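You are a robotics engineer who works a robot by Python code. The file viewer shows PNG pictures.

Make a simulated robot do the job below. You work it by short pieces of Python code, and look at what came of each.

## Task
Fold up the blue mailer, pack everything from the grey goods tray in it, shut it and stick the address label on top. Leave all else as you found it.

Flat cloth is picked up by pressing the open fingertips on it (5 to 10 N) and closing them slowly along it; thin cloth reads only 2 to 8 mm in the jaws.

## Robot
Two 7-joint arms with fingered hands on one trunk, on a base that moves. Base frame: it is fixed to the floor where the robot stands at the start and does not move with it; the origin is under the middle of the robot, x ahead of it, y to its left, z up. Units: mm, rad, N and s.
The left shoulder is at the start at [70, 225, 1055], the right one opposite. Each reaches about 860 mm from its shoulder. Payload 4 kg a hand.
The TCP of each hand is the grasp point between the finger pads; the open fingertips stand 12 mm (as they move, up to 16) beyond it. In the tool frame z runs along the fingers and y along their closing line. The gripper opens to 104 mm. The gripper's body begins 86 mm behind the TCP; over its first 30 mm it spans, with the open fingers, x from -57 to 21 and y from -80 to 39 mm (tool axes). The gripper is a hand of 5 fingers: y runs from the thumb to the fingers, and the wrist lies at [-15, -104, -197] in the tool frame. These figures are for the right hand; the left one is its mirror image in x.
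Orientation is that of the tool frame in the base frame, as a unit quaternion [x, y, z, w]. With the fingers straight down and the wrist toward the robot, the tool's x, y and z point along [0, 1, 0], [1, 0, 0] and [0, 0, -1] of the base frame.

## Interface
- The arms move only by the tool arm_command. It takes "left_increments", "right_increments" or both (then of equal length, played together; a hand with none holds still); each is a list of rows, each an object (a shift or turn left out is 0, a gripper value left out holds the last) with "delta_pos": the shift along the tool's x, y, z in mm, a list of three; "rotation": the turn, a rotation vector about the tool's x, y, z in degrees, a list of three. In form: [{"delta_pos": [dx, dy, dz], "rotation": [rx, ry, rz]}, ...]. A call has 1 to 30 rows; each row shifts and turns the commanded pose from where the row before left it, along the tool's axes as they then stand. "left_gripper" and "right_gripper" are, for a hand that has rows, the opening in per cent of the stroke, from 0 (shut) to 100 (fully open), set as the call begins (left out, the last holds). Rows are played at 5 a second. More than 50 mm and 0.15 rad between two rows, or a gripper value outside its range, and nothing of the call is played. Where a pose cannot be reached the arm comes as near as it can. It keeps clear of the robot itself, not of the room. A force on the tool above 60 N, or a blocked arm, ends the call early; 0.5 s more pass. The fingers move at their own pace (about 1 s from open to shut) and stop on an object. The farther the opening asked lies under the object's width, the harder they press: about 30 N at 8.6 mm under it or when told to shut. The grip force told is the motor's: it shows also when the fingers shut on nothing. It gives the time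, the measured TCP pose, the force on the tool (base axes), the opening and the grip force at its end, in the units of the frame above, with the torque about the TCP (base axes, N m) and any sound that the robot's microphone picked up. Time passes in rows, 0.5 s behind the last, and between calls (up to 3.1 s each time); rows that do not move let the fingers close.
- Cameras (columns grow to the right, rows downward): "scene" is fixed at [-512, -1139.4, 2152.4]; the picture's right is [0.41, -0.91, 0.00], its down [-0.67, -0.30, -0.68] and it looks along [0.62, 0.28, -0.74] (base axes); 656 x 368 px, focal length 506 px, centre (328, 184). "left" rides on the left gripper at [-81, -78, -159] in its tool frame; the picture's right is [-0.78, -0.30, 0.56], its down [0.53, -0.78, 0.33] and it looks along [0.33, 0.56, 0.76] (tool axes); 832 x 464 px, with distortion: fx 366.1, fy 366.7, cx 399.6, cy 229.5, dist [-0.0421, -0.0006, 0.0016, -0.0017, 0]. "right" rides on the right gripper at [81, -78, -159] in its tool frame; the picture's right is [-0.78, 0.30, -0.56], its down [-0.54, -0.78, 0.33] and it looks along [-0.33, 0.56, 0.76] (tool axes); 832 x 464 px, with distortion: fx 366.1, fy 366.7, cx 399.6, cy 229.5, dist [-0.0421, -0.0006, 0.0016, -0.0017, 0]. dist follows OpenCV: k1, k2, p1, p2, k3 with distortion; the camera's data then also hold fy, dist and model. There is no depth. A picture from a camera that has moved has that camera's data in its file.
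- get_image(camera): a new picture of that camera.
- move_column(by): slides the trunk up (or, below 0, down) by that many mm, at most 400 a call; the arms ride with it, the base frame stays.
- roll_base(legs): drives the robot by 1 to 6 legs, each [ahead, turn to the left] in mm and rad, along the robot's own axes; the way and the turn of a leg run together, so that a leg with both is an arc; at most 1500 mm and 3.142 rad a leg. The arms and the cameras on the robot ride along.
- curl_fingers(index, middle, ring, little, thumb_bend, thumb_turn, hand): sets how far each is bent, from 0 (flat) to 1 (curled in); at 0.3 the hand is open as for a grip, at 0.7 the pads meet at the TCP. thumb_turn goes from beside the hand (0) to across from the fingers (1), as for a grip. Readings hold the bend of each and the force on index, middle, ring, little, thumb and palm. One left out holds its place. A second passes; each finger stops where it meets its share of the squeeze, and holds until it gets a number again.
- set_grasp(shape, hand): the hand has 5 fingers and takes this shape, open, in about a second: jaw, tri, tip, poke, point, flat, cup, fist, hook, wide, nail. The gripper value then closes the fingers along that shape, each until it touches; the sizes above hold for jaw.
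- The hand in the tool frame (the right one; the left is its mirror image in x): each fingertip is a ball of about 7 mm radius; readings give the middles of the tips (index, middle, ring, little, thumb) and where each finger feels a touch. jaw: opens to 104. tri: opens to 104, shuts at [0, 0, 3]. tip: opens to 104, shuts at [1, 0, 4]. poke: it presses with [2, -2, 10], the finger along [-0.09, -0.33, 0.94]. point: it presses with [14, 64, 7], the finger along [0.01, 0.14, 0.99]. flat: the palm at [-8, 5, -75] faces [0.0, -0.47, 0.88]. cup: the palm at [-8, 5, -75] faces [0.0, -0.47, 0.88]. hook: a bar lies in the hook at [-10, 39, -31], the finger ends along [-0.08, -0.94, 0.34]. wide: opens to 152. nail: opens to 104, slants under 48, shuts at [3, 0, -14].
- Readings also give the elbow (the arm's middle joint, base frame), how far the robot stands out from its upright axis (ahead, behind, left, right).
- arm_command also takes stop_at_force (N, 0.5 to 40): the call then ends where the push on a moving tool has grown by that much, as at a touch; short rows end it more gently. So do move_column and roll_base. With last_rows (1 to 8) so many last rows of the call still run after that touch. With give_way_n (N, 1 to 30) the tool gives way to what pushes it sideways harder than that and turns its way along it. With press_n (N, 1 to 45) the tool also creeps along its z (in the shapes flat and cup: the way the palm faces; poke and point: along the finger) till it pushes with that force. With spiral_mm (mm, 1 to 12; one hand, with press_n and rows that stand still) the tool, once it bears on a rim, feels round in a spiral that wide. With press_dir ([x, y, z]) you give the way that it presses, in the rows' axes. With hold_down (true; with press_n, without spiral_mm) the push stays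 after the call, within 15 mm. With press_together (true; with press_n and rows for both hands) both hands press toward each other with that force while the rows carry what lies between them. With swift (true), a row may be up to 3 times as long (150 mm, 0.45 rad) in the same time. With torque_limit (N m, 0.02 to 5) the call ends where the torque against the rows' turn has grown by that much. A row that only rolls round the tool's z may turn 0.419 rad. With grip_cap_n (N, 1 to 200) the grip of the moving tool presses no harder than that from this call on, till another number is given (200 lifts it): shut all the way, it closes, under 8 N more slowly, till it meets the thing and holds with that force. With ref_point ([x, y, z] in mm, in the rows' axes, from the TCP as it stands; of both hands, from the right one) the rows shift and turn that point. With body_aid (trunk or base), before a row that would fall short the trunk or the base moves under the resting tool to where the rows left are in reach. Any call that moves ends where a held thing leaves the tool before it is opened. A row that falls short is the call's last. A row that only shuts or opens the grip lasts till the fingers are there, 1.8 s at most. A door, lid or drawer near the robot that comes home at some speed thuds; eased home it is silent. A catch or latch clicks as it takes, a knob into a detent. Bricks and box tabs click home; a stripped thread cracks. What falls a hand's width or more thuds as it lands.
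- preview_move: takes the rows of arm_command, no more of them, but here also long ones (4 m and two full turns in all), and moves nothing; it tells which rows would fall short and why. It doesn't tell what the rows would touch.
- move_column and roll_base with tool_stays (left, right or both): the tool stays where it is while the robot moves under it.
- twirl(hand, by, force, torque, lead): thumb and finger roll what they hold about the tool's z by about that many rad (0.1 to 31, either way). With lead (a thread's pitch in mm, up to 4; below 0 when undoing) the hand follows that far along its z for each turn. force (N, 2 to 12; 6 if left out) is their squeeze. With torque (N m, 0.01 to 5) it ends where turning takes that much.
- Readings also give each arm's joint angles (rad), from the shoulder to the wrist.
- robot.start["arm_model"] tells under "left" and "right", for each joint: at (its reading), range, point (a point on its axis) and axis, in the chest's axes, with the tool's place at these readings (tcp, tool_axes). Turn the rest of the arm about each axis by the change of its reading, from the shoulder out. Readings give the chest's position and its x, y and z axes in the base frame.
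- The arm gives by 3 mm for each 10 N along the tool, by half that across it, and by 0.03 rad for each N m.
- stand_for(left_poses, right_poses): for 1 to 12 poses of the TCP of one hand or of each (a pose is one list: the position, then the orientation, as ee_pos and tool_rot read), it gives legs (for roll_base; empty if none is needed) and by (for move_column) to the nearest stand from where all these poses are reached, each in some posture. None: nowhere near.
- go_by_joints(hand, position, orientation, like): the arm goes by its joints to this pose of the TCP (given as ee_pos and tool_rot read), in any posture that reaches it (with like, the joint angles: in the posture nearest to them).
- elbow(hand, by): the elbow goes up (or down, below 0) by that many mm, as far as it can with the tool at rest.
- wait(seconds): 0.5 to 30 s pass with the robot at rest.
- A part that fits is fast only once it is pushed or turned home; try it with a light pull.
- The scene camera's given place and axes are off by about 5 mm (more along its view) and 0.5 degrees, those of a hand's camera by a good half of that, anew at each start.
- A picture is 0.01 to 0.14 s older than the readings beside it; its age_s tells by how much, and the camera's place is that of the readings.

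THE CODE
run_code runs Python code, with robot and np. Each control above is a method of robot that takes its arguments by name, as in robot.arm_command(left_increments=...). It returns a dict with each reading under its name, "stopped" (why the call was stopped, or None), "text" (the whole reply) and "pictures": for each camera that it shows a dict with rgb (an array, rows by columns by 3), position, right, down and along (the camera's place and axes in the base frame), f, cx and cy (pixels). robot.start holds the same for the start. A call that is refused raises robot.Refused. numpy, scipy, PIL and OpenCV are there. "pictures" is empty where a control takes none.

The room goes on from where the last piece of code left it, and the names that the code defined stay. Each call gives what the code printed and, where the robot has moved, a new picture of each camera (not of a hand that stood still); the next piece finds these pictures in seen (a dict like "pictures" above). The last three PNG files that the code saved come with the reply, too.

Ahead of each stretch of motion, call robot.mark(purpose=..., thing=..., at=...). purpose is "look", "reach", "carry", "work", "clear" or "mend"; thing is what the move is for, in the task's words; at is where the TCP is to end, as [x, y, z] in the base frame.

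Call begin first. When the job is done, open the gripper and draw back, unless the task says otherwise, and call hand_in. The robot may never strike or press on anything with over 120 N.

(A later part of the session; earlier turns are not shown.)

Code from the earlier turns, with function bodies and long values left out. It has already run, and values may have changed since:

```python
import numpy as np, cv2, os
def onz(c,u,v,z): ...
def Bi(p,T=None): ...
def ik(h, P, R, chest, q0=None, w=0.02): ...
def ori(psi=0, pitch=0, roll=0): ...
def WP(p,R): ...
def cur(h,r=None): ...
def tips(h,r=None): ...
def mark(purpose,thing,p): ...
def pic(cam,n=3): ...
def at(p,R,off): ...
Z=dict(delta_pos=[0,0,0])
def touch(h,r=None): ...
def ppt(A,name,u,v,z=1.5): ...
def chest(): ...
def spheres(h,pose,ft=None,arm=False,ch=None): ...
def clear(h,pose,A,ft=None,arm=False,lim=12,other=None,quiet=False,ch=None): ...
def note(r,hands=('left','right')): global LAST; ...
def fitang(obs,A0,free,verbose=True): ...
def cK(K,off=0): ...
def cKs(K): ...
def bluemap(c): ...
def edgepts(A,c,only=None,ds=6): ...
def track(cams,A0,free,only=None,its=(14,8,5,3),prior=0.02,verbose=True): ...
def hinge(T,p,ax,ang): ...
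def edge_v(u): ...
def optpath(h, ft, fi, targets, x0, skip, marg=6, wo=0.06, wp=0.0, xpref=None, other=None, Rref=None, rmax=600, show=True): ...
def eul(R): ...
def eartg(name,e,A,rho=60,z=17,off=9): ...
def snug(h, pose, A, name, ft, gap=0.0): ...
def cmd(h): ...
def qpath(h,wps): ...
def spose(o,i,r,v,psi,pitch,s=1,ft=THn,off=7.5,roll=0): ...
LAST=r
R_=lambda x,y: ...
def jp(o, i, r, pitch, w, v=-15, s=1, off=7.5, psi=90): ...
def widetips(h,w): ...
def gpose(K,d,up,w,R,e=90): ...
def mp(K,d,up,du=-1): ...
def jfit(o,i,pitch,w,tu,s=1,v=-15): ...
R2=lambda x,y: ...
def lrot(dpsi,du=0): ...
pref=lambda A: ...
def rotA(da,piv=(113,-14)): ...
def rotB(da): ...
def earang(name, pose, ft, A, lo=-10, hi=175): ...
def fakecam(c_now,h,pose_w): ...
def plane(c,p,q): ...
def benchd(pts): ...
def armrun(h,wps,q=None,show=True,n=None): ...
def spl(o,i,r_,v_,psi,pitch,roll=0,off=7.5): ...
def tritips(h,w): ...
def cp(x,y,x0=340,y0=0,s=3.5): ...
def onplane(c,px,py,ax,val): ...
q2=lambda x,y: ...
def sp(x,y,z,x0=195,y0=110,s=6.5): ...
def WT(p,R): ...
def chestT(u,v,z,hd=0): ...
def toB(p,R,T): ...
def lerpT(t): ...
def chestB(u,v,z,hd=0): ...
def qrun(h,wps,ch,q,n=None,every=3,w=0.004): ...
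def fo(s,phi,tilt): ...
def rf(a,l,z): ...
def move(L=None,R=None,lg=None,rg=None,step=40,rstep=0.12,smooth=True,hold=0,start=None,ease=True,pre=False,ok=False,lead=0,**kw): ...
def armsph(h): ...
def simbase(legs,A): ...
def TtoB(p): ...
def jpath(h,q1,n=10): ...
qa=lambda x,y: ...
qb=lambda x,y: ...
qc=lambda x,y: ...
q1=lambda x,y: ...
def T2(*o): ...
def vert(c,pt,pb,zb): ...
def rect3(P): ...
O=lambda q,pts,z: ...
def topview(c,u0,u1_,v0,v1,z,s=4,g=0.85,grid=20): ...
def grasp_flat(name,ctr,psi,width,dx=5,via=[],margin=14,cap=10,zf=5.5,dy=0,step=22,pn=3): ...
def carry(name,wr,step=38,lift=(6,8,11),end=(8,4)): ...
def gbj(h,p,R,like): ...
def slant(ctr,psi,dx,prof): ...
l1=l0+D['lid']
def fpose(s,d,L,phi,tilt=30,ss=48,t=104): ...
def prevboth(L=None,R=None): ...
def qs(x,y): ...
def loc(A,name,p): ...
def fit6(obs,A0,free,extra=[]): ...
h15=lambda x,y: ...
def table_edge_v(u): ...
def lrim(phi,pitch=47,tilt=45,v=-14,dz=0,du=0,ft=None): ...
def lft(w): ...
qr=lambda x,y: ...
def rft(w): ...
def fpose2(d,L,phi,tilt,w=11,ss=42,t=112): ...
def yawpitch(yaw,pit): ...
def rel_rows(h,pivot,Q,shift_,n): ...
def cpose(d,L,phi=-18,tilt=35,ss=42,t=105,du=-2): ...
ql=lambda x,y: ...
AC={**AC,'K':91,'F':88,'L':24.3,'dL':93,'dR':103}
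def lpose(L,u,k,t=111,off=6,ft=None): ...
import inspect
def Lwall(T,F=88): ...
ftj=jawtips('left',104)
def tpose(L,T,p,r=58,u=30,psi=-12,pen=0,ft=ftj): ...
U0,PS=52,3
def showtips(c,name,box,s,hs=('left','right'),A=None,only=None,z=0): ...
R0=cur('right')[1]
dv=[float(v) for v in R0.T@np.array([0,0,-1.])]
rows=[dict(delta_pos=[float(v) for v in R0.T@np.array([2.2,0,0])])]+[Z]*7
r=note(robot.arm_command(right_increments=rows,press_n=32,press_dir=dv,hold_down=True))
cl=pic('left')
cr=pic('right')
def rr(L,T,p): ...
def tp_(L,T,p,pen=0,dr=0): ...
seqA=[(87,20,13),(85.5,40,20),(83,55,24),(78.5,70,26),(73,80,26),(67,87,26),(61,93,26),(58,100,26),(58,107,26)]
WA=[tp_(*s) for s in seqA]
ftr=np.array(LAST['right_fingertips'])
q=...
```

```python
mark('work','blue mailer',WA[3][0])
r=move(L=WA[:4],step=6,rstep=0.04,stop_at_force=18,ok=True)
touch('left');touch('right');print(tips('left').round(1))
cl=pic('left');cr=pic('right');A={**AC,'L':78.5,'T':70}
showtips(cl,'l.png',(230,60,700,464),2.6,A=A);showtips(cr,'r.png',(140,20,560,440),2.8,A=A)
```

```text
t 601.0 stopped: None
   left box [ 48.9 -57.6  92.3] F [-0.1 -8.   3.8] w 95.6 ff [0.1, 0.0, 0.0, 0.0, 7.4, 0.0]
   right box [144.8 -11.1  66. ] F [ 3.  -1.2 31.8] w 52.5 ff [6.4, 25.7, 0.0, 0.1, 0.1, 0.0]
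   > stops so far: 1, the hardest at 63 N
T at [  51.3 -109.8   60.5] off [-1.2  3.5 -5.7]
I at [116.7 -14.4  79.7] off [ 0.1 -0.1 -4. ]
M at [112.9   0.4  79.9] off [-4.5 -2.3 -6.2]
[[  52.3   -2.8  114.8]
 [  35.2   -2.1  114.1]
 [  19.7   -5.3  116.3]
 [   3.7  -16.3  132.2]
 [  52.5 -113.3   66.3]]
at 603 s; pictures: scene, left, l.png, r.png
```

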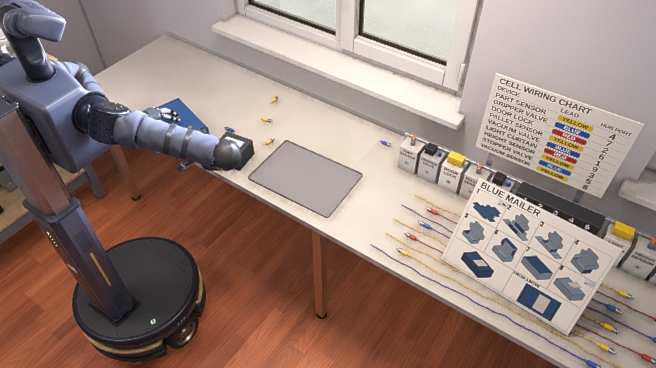

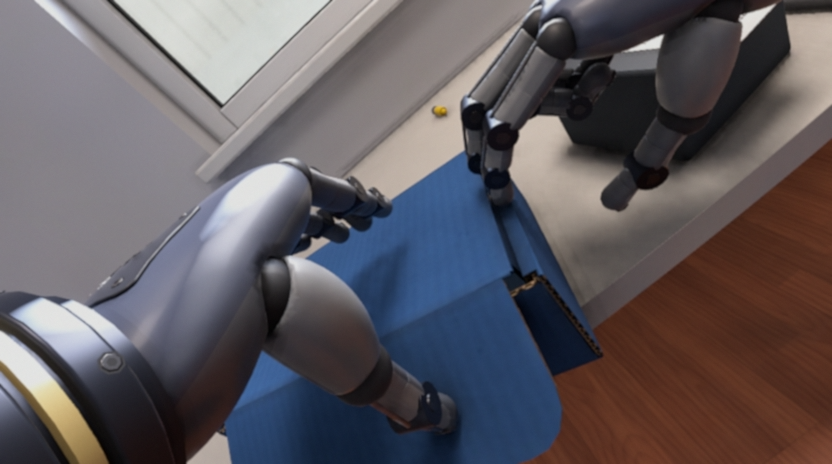

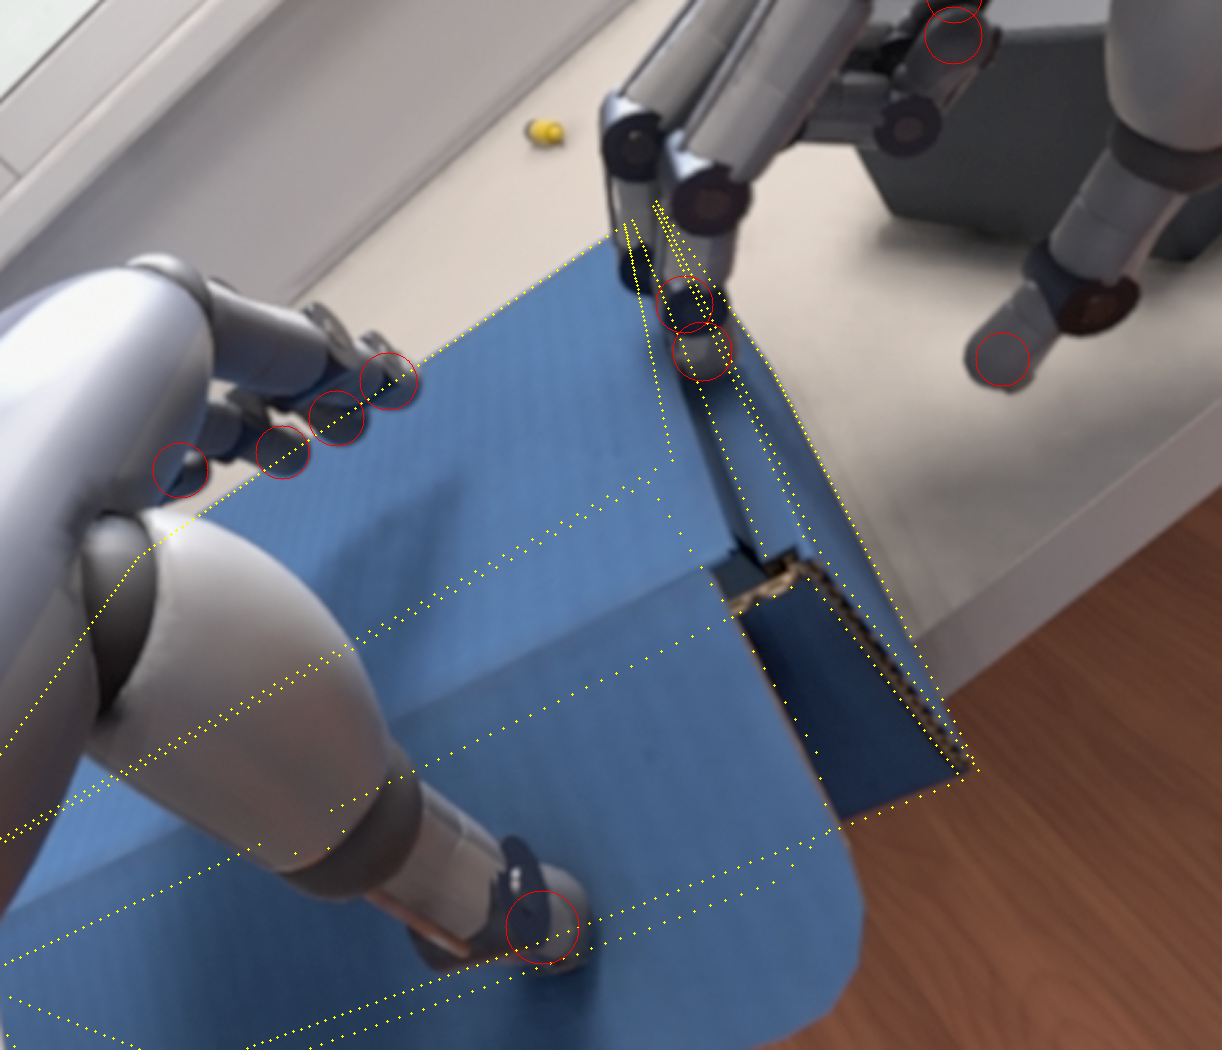

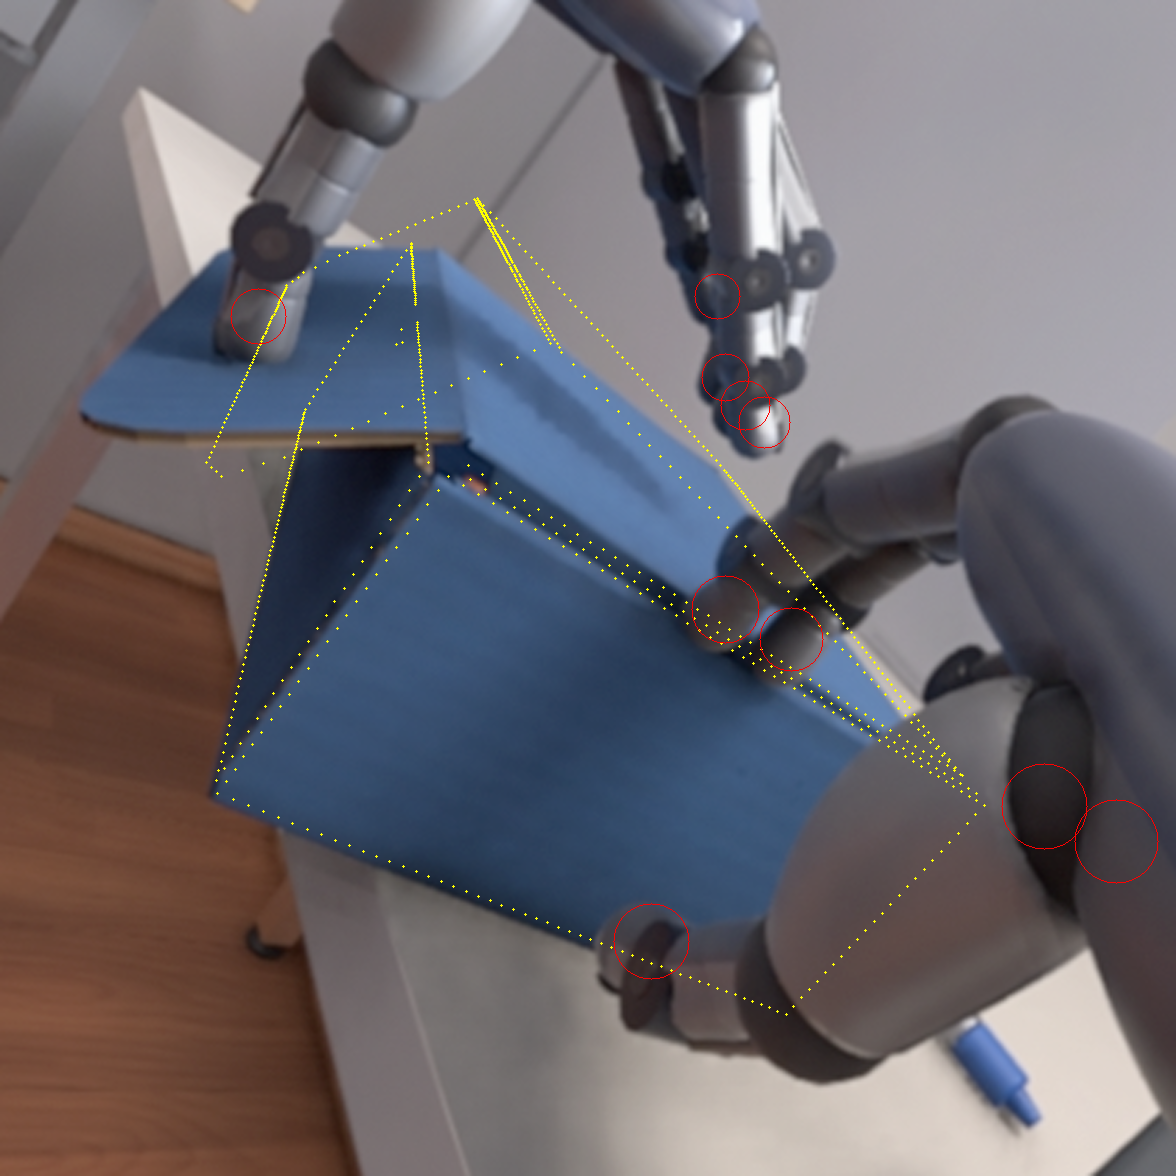

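```python
obs=[(cr,('T',104.2,l1,0),cp(463,432,140,20,2.8)),(cr,('T',99.2,l1+65,0),cp(92,420,140,20,2.8)),(cr,('T',-104.2,l1,0),cp(436,251,140,20,2.8)),(cl,('T',104.2,l1,0),cp(709,567,230,60,2.6)),(cl,('T',104.2,l1+52,0),cp(862,905,230,60,2.6))]
Af=fitang(obs,{**AC,'L':86,'T':40},['L','T'])
showtips(cr,'r.png',(140,20,400,260),4.5,A=Af)
for n,a in (('tip end',(255,362)),('pad tip',(292,345)),('pad mid',(303,305)),('pad IP',(320,255)),('pad prox',(350,205)),('pad MCP',(385,150)),('thenar',(440,95)),('thenar2',(500,50)),('dorsal tip',(215,345)),('dors IP',(233,235))):
    print(n,np.round(onplane(cr,*cp(*a,140,20,2.8),0,52),1))
print(tips('left')[4],eul(cur('left')[1]),LAST['left_fingertips'][4],LAST['left_bend'])
print(ppt(Af,'T',52,l1+70,0),loc(Af,'T',tips('left')[4])-[0,l1,0])
```

```text
{'L': 87.6, 'T': 34.2} res [ 1.8  1.2 -2.6 -1.8 -1.2 -1.   3.8  2.   4.  -9.4]
tip end [  52.  -108.8   57.1]
pad tip [  52.  -104.6   64.9]
pad mid [  52.  -107.2   73.8]
pad IP [  52.  -109.9   85. ]
pad prox [  52.  -110.5   97.6]
pad MCP [  52.  -110.9  111.2]
thenar [  52.  -108.2  127.2]
thenar2 [  52.  -103.7  142. ]
dorsal tip [  52.  -117.3   55.7]
dors IP [  52.  -125.8   78.1]
[  52.53065331 -113.28595203   66.27145686] [ 3. 25. -0.] [-0.6, -61.6, -0.3] [0.3, 0.3, 0.3, 0.31, 0.38, 0.97]
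[  52.         -133.07697209   44.20810602] [52.5 41.4 -7.8]
at 603 s; pictures: r.png
```

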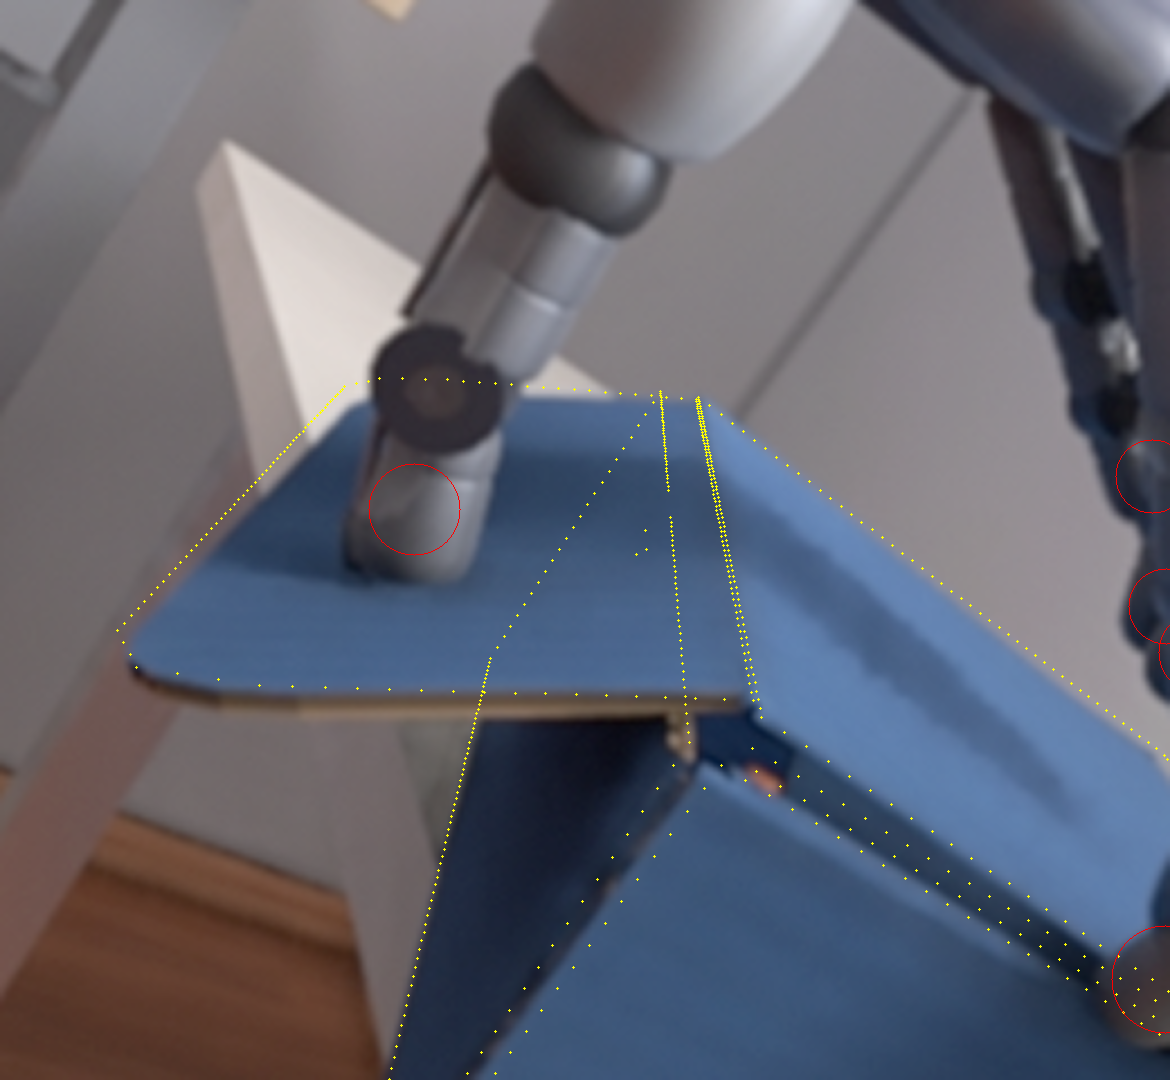

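```python
def thp(v,z,p): return at((U0,v,z),ori(PS,p,0),ftj[4])
seqB=[(-123,57,26,87,35),(-134,48,29,87,37),(-134,39,33,86,44),(-126,33,36,84.5,52),(-112,38,38,78.5,70),(-103,49,36,73,80),(-96,63,32,67,87),(-90,78,27,61,92),(-84,96,21,54,95)]
WB=[thp(*s[:3]) for s in seqB]
q=np.array(LAST['left_joint angles']);ftr=np.array(LAST['right_fingertips'])
for s,w in zip(seqB,WB):
    A={**AC,'L':s[3],'T':s[4]}
    q,e1,e2,pts=ik('left',*WP(*w),chest(),q,w=0.004)
    res=clear('left',w,A,ftj,lim=12,quiet=True,other=spheres('right',cur('right'),ftr))
    t=ftj@w[1].T+w[0]
    print(s,w[0].round(),'idx',t[0].round(),'E',ppt(A,'T',30,l1+70,0).round(),q.round(2),'wr',Bi(pts[5]).round(),'|',' '.join('%s/%s:%.0f'%(a,b,d) for (a,b),d in sorted(res.items(),key=lambda x:x[1])[:5]))
print(cmd('left')[0],cur('left')[0])
move(L=WB,step=10,rstep=0.06,pre=True)
```

```text
(-123, 57, 26, 87, 35) [ 49. -70.  85.] idx [ 52. -15. 107.] E [  30. -133.   46.] [ 0.57  0.47 -1.63  2.23 -0.54 -1.54  1.4 ] wr [  44. -251.  217.] | Ttip/T:-3 T/T:6
(-134, 48, 29, 87, 37) [ 49. -83.  79.] idx [ 52. -29. 104.] E [  30. -132.   44.] [ 0.29  0.49 -1.45  2.22 -0.74 -1.38  1.27] wr [  44. -270.  201.] | Ttip/T:-2 T/T:6
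(-134, 39, 33, 86, 44) [ 49. -85.  73.] idx [ 53. -33. 102.] E [  30. -127.   40.] [ 0.09  0.47 -1.3   2.19 -0.91 -1.21  1.23] wr [  45. -280.  182.] | Ttip/T:-1 T/T:7 Mtip/L:11 Itip/L:11
(-126, 33, 36, 84.5, 52) [ 50. -79.  70.] idx [ 53. -28. 101.] E [  30. -121.   38.] [-0.02  0.44 -1.19  2.14 -1.01 -1.08  1.23] wr [  45. -280.  168.] | Ttip/T:-2 T/T:4 Mtip/L:7 Itip/L:7 Rtip/L:11
(-112, 38, 38, 78.5, 70) [ 50. -66.  77.] idx [ 53. -17. 110.] E [  30. -108.   45.] [-0.08  0.4  -1.11  2.13 -1.04 -1.    1.19] wr [  45. -270.  168.] | Ttip/T:-1 T/T:3 Mtip/L:6 Itip/L:7 Rtip/L:10
(-103, 49, 36, 73, 80) [ 50. -56.  86.] idx [ 53.  -5. 117.] E [  30. -100.   56.] [-0.07  0.36 -1.07  2.15 -0.93 -1.01  1.08] wr [  45. -257.  184.] | Ttip/T:-1 T/T:2 Mtip/L:8 Itip/L:8 Rtip/L:11
(-96, 63, 32, 67, 87) [ 49. -46.  96.] idx [ 53.   6. 124.] E [ 30. -93.  70.] [-0.03  0.32 -1.03  2.19 -0.78 -1.08  0.94] wr [  45. -240.  209.] | Ttip/T:-1 T/T:1 Ttip/F:9 Mtip/L:9 Itip/L:9
(-90, 78, 27, 61, 92) [ 49. -38. 107.] idx [ 52.  17. 130.] E [ 30. -88.  85.] [ 0.02  0.26 -0.99  2.21 -0.62 -1.19  0.81] wr [  44. -221.  235.] | Ttip/T:-2 T/T:-0 Ttip/F:2 T/F:10 Mtip/L:11
(-84, 96, 21, 54, 95) [ 49. -29. 119.] idx [ 52.  28. 137.] E [ 30. -83. 103.] [ 0.09  0.2  -0.95  2.23 -0.46 -1.34  0.7 ] wr [  43. -197.  266.] | Ttip/T:-3 T/T:-1 Ttip/F:10
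[ 48.92913081 -54.03561567  89.42140843] [ 48.91477247 -57.56835744  92.3       ]
13 rows: ['every row is in reach']
at 606 s; pictures: scene
```

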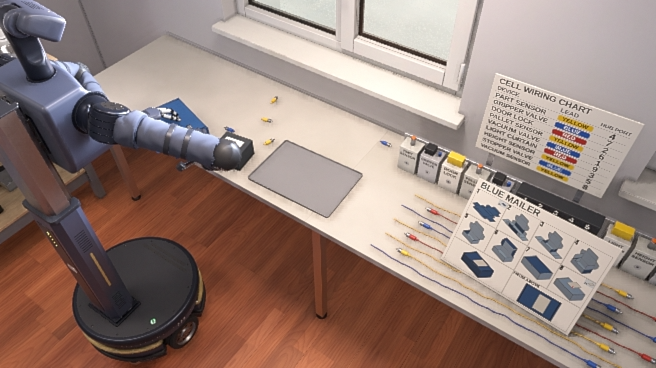

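```python
mark('work','blue mailer',WB[4][0])
r=move(L=WB[:5],step=6,rstep=0.04,stop_at_force=14,ok=True)
touch('left');touch('right');print(tips('left').round(1))
cl=pic('left');cr=pic('right');A={**AC,'L':78.5,'T':70}
showtips(cl,'l.png',(230,60,700,464),2.6,A=A);showtips(cr,'r.png',(140,20,460,340),3.6,A=A)
```

```text
t 609.2 stopped: None
   left box [ 49.7 -68.5  79. ] F [-0.1 -5.3  0.9] w 95.4 ff [0.0, 0.1, 0.1, 0.1, 4.8, 0.0]
   right box [145.1 -10.2  66. ] F [ 2.6 -0.  32.2] w 52.4 ff [2.0, 29.9, 0.0, 0.0, 0.0, 0.0]
   > stops so far: 1, the hardest at 63 N
T at [  52.9 -110.4   39.5] off [ 1.6  5.  -2.5]
I at [117.  -14.8  79.3] off [-0.   0.1 -6.7]
M at [115.1   1.   80.6] off [-3.9 -2.5 -5.3]
[[  53.8  -19.5  112.1]
 [  36.2  -19.5  111.5]
 [  21.2  -22.2  113.8]
 [   5.5  -36.2  127.4]
 [  51.4 -115.4   41.9]]
at 612 s; pictures: scene, left, l.png, r.png
```

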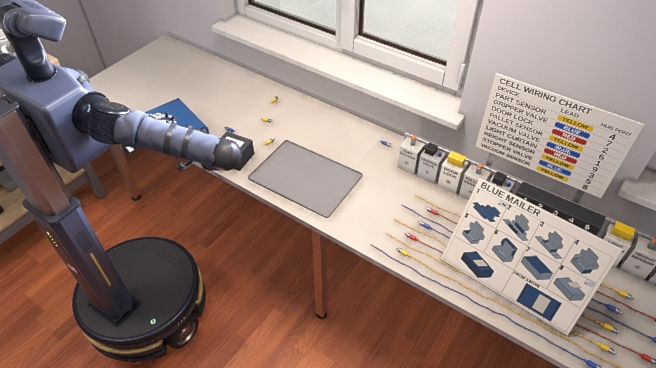

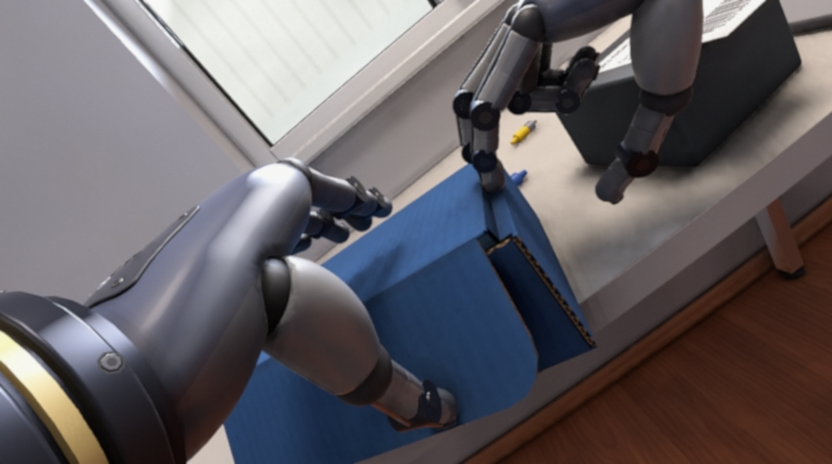

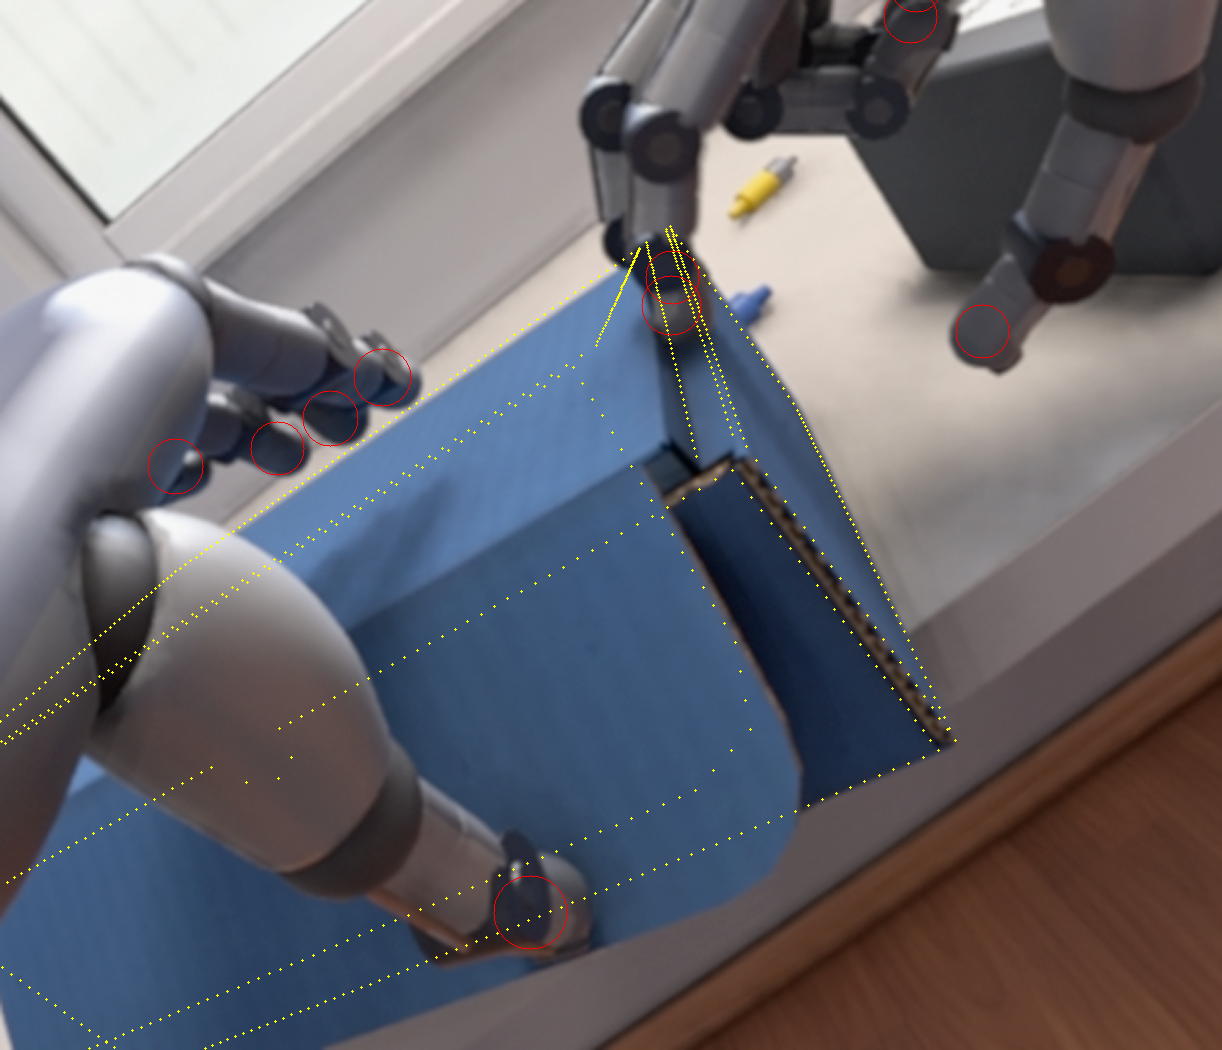

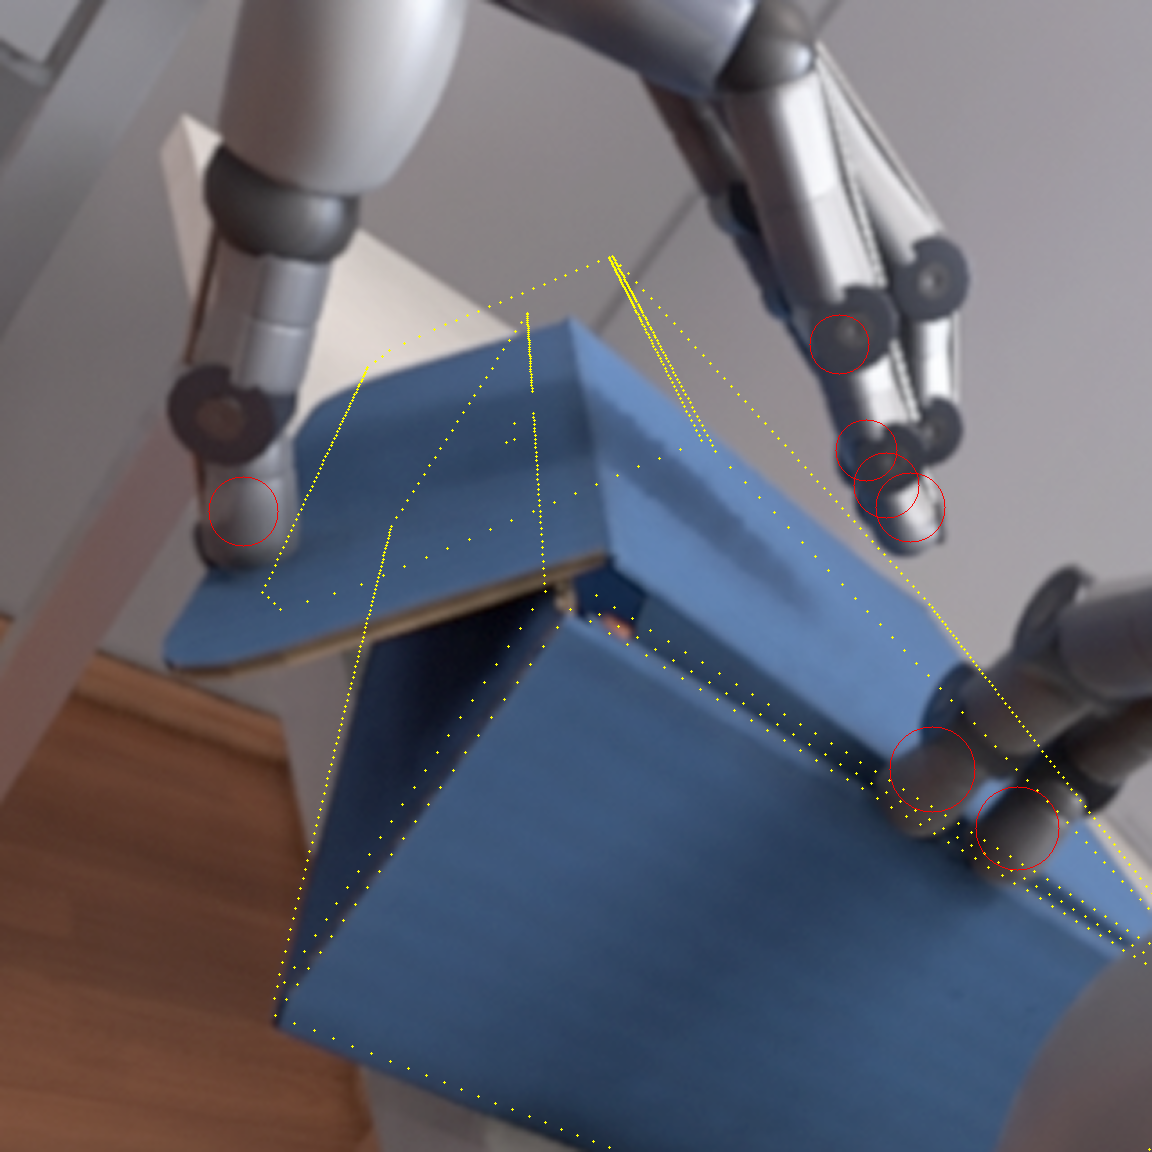

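```python
obs=[(cr,('T',104.2,l1,0),cp(608,552,140,20,3.6)),(cr,('T',99.2,l1+65,0),cp(168,662,140,20,3.6)),(cr,('T',-104.2,l1,0),cp(570,319,140,20,3.6)),(cl,('T',104.2,l1,0),cp(641,461,230,60,2.6)),(cl,('T',99.2,l1+65,0),cp(778,872,230,60,2.6))]
Af=fitang(obs,{**AC,'L':86,'T':55},['L','T'])
print(ppt(Af,'T',52,l1+70,0),loc(Af,'T',tips('left')[4])-[0,l1,0],cmd('left')[0],np.round(eul(cur('left')[1]),1))
for n,a in (('tip end',(245,570)),('pad tip',(297,535)),('pad mid',(295,470)),('pad IP',(300,390)),('pad prox',(318,320)),('edge',(206,572))):
    print(n,np.round(onplane(cr,*cp(*a,140,20,3.6),0,52 if n!='edge' else 62),1))
showtips(cr,'r.png',(160,80,360,260),6,A=Af);showtips(cl,'l.png',(340,200,620,464),4,A=Af)
```

```text
{'L': 86.8, 'T': 51.8} res [ -1.5  -1.5  -4.9  -4.3  -3.2  -1.5   0.9   0.9  12.5 -11.1]
[  52.         -119.80432703   30.66286992] [51.4 58.6 -4. ] [ 49.70769715 -66.02499504  77.90330219] [ 3. 37.  0.]
tip end [  52.  -110.1   33. ]
pad tip [  52.  -106.3   43.4]
pad mid [  52.  -112.2   53.4]
pad IP [  52.  -118.3   65.8]
pad prox [  52.  -121.8   77.5]
edge [  62.  -115.2   33.3]
at 612 s; pictures: r.png, l.png
```

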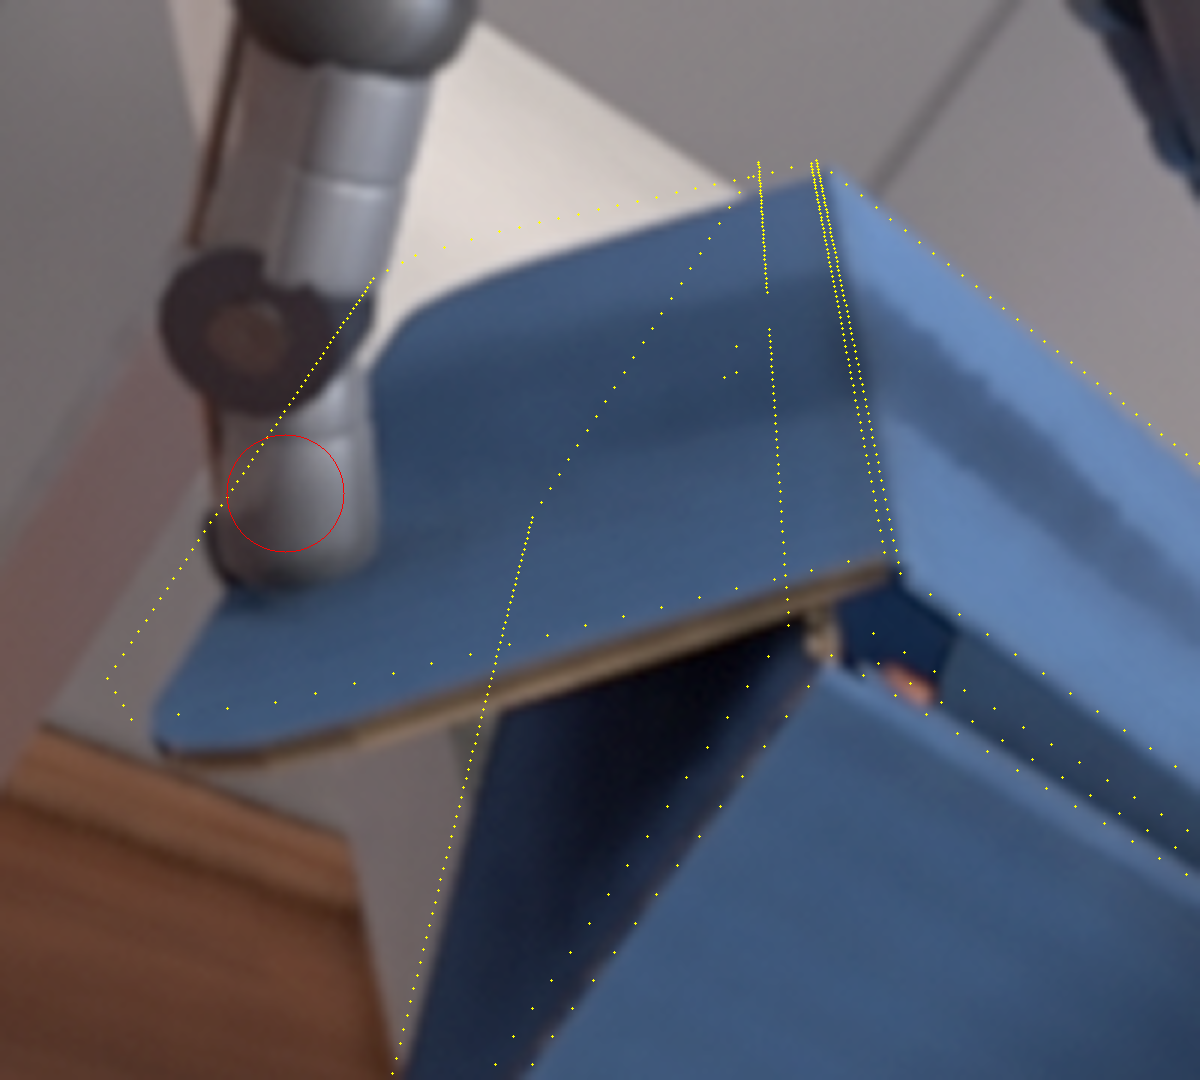

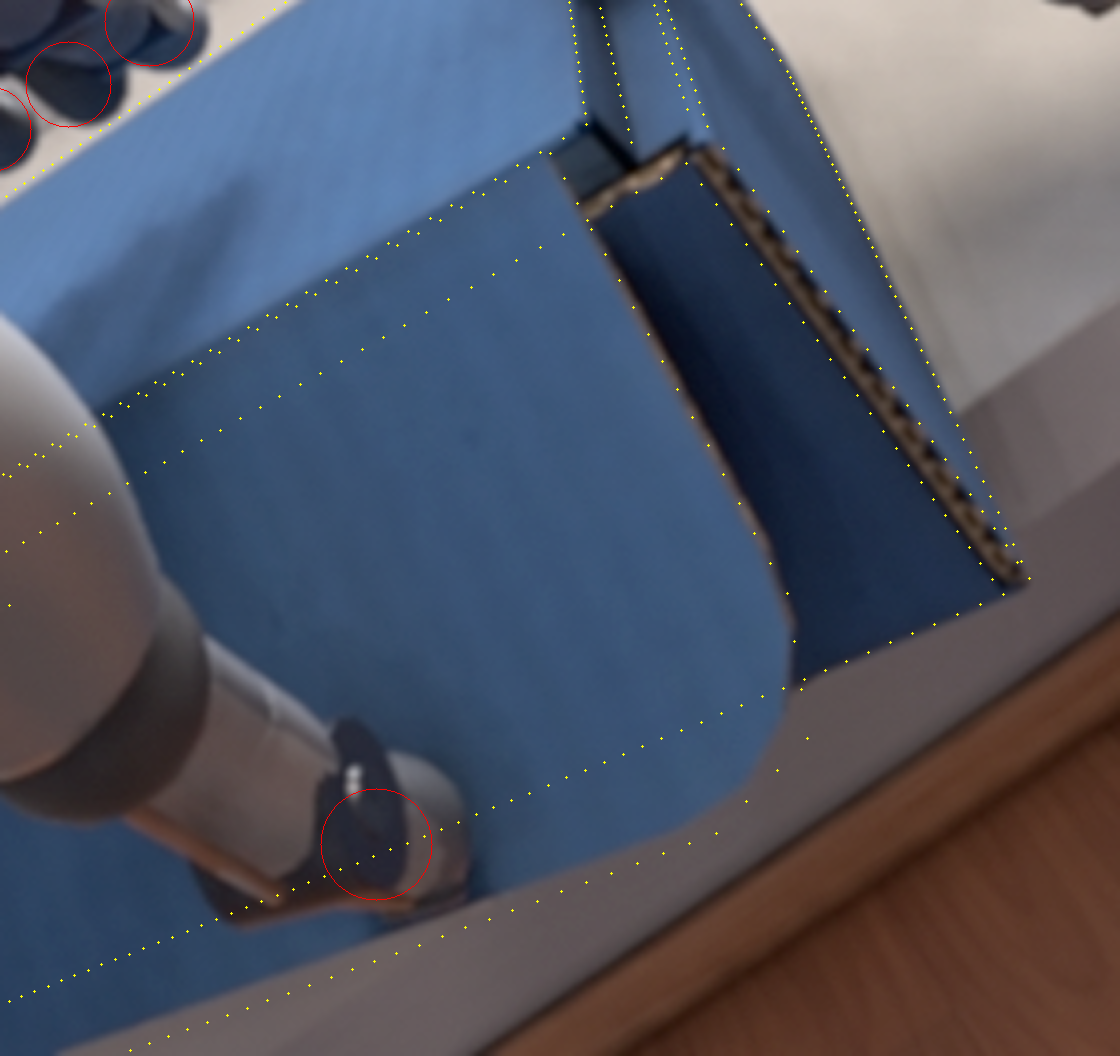

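```python
seqC=[(-120,27,40),(-120,20,41),(-115,28,41),(-109,42,39),(-101,60,34)]
WC=[thp(*s) for s in seqC]
for w in WC: print(w[0].round(),(ftj@w[1].T+w[0])[0].round())
if move(L=WC,step=6,rstep=0.04,pre=True):
    mark('work','blue mailer',WC[-1][0])
    r=move(L=WC,step=6,rstep=0.04,stop_at_force=14,ok=True)
    touch('left');touch('right');print(tips('left').round(1))
    cl=pic('left');cr=pic('right');A={**AC,'L':69,'T':85}
    showtips(cl,'l.png',(230,60,700,464),2.6,A=A);showtips(cr,'r.png',(140,20,460,340),3.6,A=A)
```

```text
[ 50. -75.  67.] [ 53. -27. 102.]
[ 50. -76.  61.] [ 53. -29.  97.]
[ 50. -71.  69.] [ 53. -24. 105.]
[ 50. -64.  81.] [ 53. -15. 115.]
[ 49. -52.  95.] [ 53.  -1. 125.]
11 rows: ['every row is in reach']
t 616.8 stopped: None
   left box [ 48.5 -52.6  97.1] F [ 0.8 -4.7  0.7] w 95.8 ff [0.0, 0.1, 0.0, 0.0, 3.7, 0.1]
   right box [145.1  -9.6  66. ] F [ 1.9  1.8 33.1] w 52.6 ff [2.7, 29.2, 0.1, 0.0, 0.0, 0.0]
   > stops so far: 1, the hardest at 63 N
T at [ 51.7 -97.   59.1] off [ 0.7  4.  -4.3]
I at [116.8 -14.   79.8] off [ 0.1  0.2 -5.4]
M at [113.8   0.9  79. ] off [-5.  -2.1 -6.3]
[[  52.3   -1.9  127.7]
 [  34.7   -2.   126.9]
 [  19.7   -4.6  129.2]
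 [   3.9  -17.9  143.4]
 [  51.  -101.    63.4]]
at 619 s; pictures: scene, left, l.png, r.png
```

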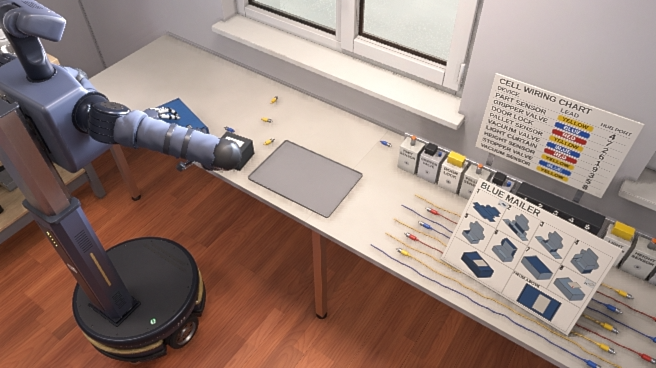

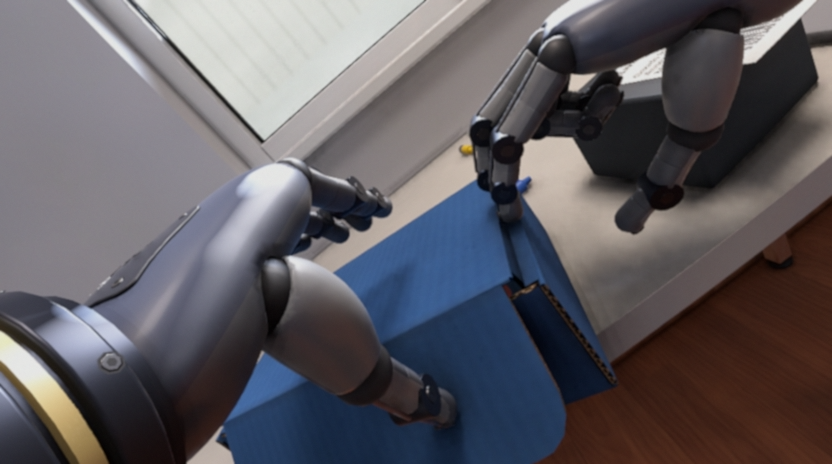

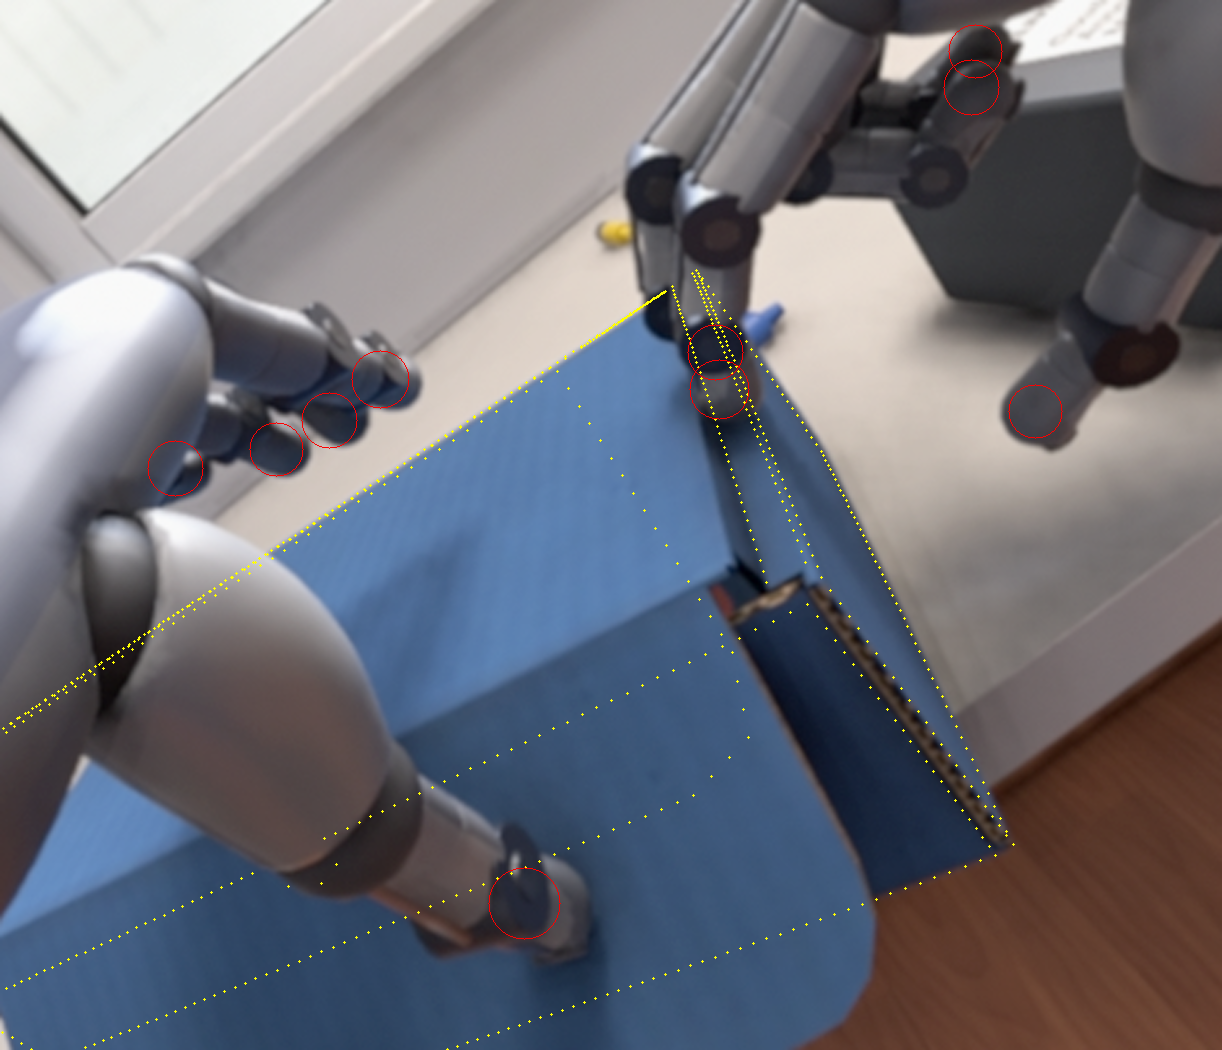

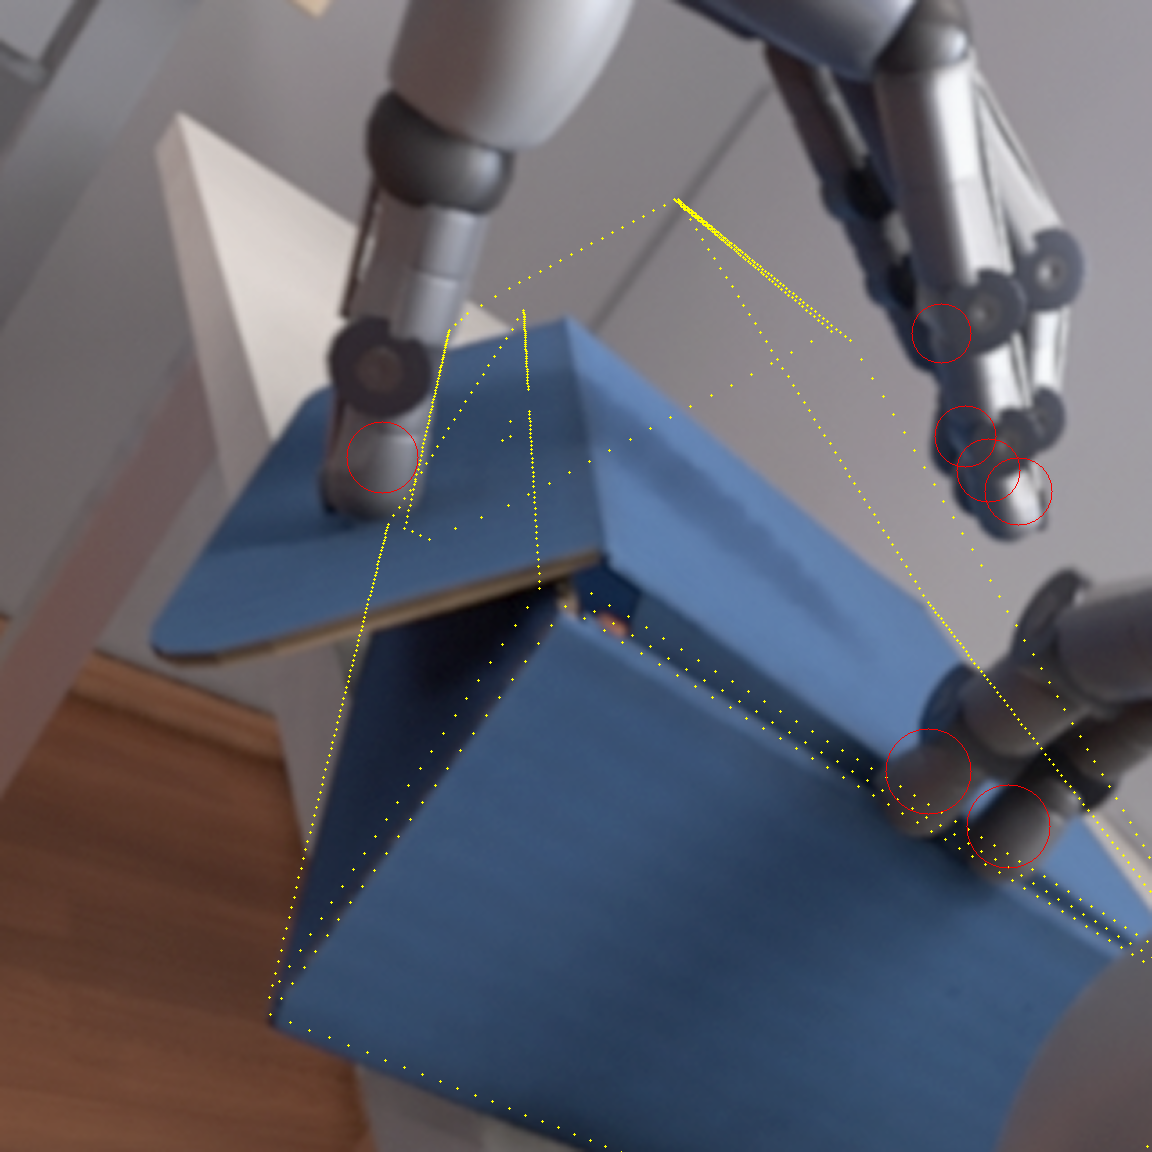

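```python
mark('mend','blue mailer',cur('left')[0])
r=note(robot.curl_fingers(index=0.22,middle=0.22,ring=0.22,little=0.22,thumb_bend=0.2,hand='left'))
print(r['left_fingertips'],r['left_bend']);touch('left');print(tips('left').round(1),np.round(eul(cur('left')[1]),1))
cl=pic('left');cr=pic('right');A={**AC,'L':86.5,'T':45}
showtips(cl,'l.png',(230,60,700,464),2.6,A=A);showtips(cr,'r.png',(140,20,400,260),4.5,A=A)
```

```text
t 621.9 stopped: None
   left box [ 48.1 -48.9  94.2] F [ 0.1 -0.7  0.3] w 138.2 ff [0.0, 0.0, 0.0, 0.0, 1.0, 0.0]
   right box [145.1  -9.6  66. ] F [ 2.6  0.6 32.6] w 52.6 ff [3.9, 28.6, 0.0, 0.0, 0.0, 0.0]
   > stops so far: 1, the hardest at 63 N
[[-5.6, 68.4, -2.7], [10.9, 72.8, 2.5], [28.2, 70.3, -2.2], [44.8, 62.0, -22.8], [-1.9, -84.1, -13.0]] [0.22, 0.22, 0.22, 0.22, 0.0, 0.97]
T at [  54.1 -121.5   52.1] off [ 0.1  3.8 -5.2]
[[  50.9    6.1  135.2]
 [  34.1   11.8  133.4]
 [  17.1    6.2  135.9]
 [   1.5  -13.2  148.2]
 [  54.  -125.3   57.2]] [ 3. 35.  0.]
at 622 s; pictures: scene, left, l.png, r.png
```

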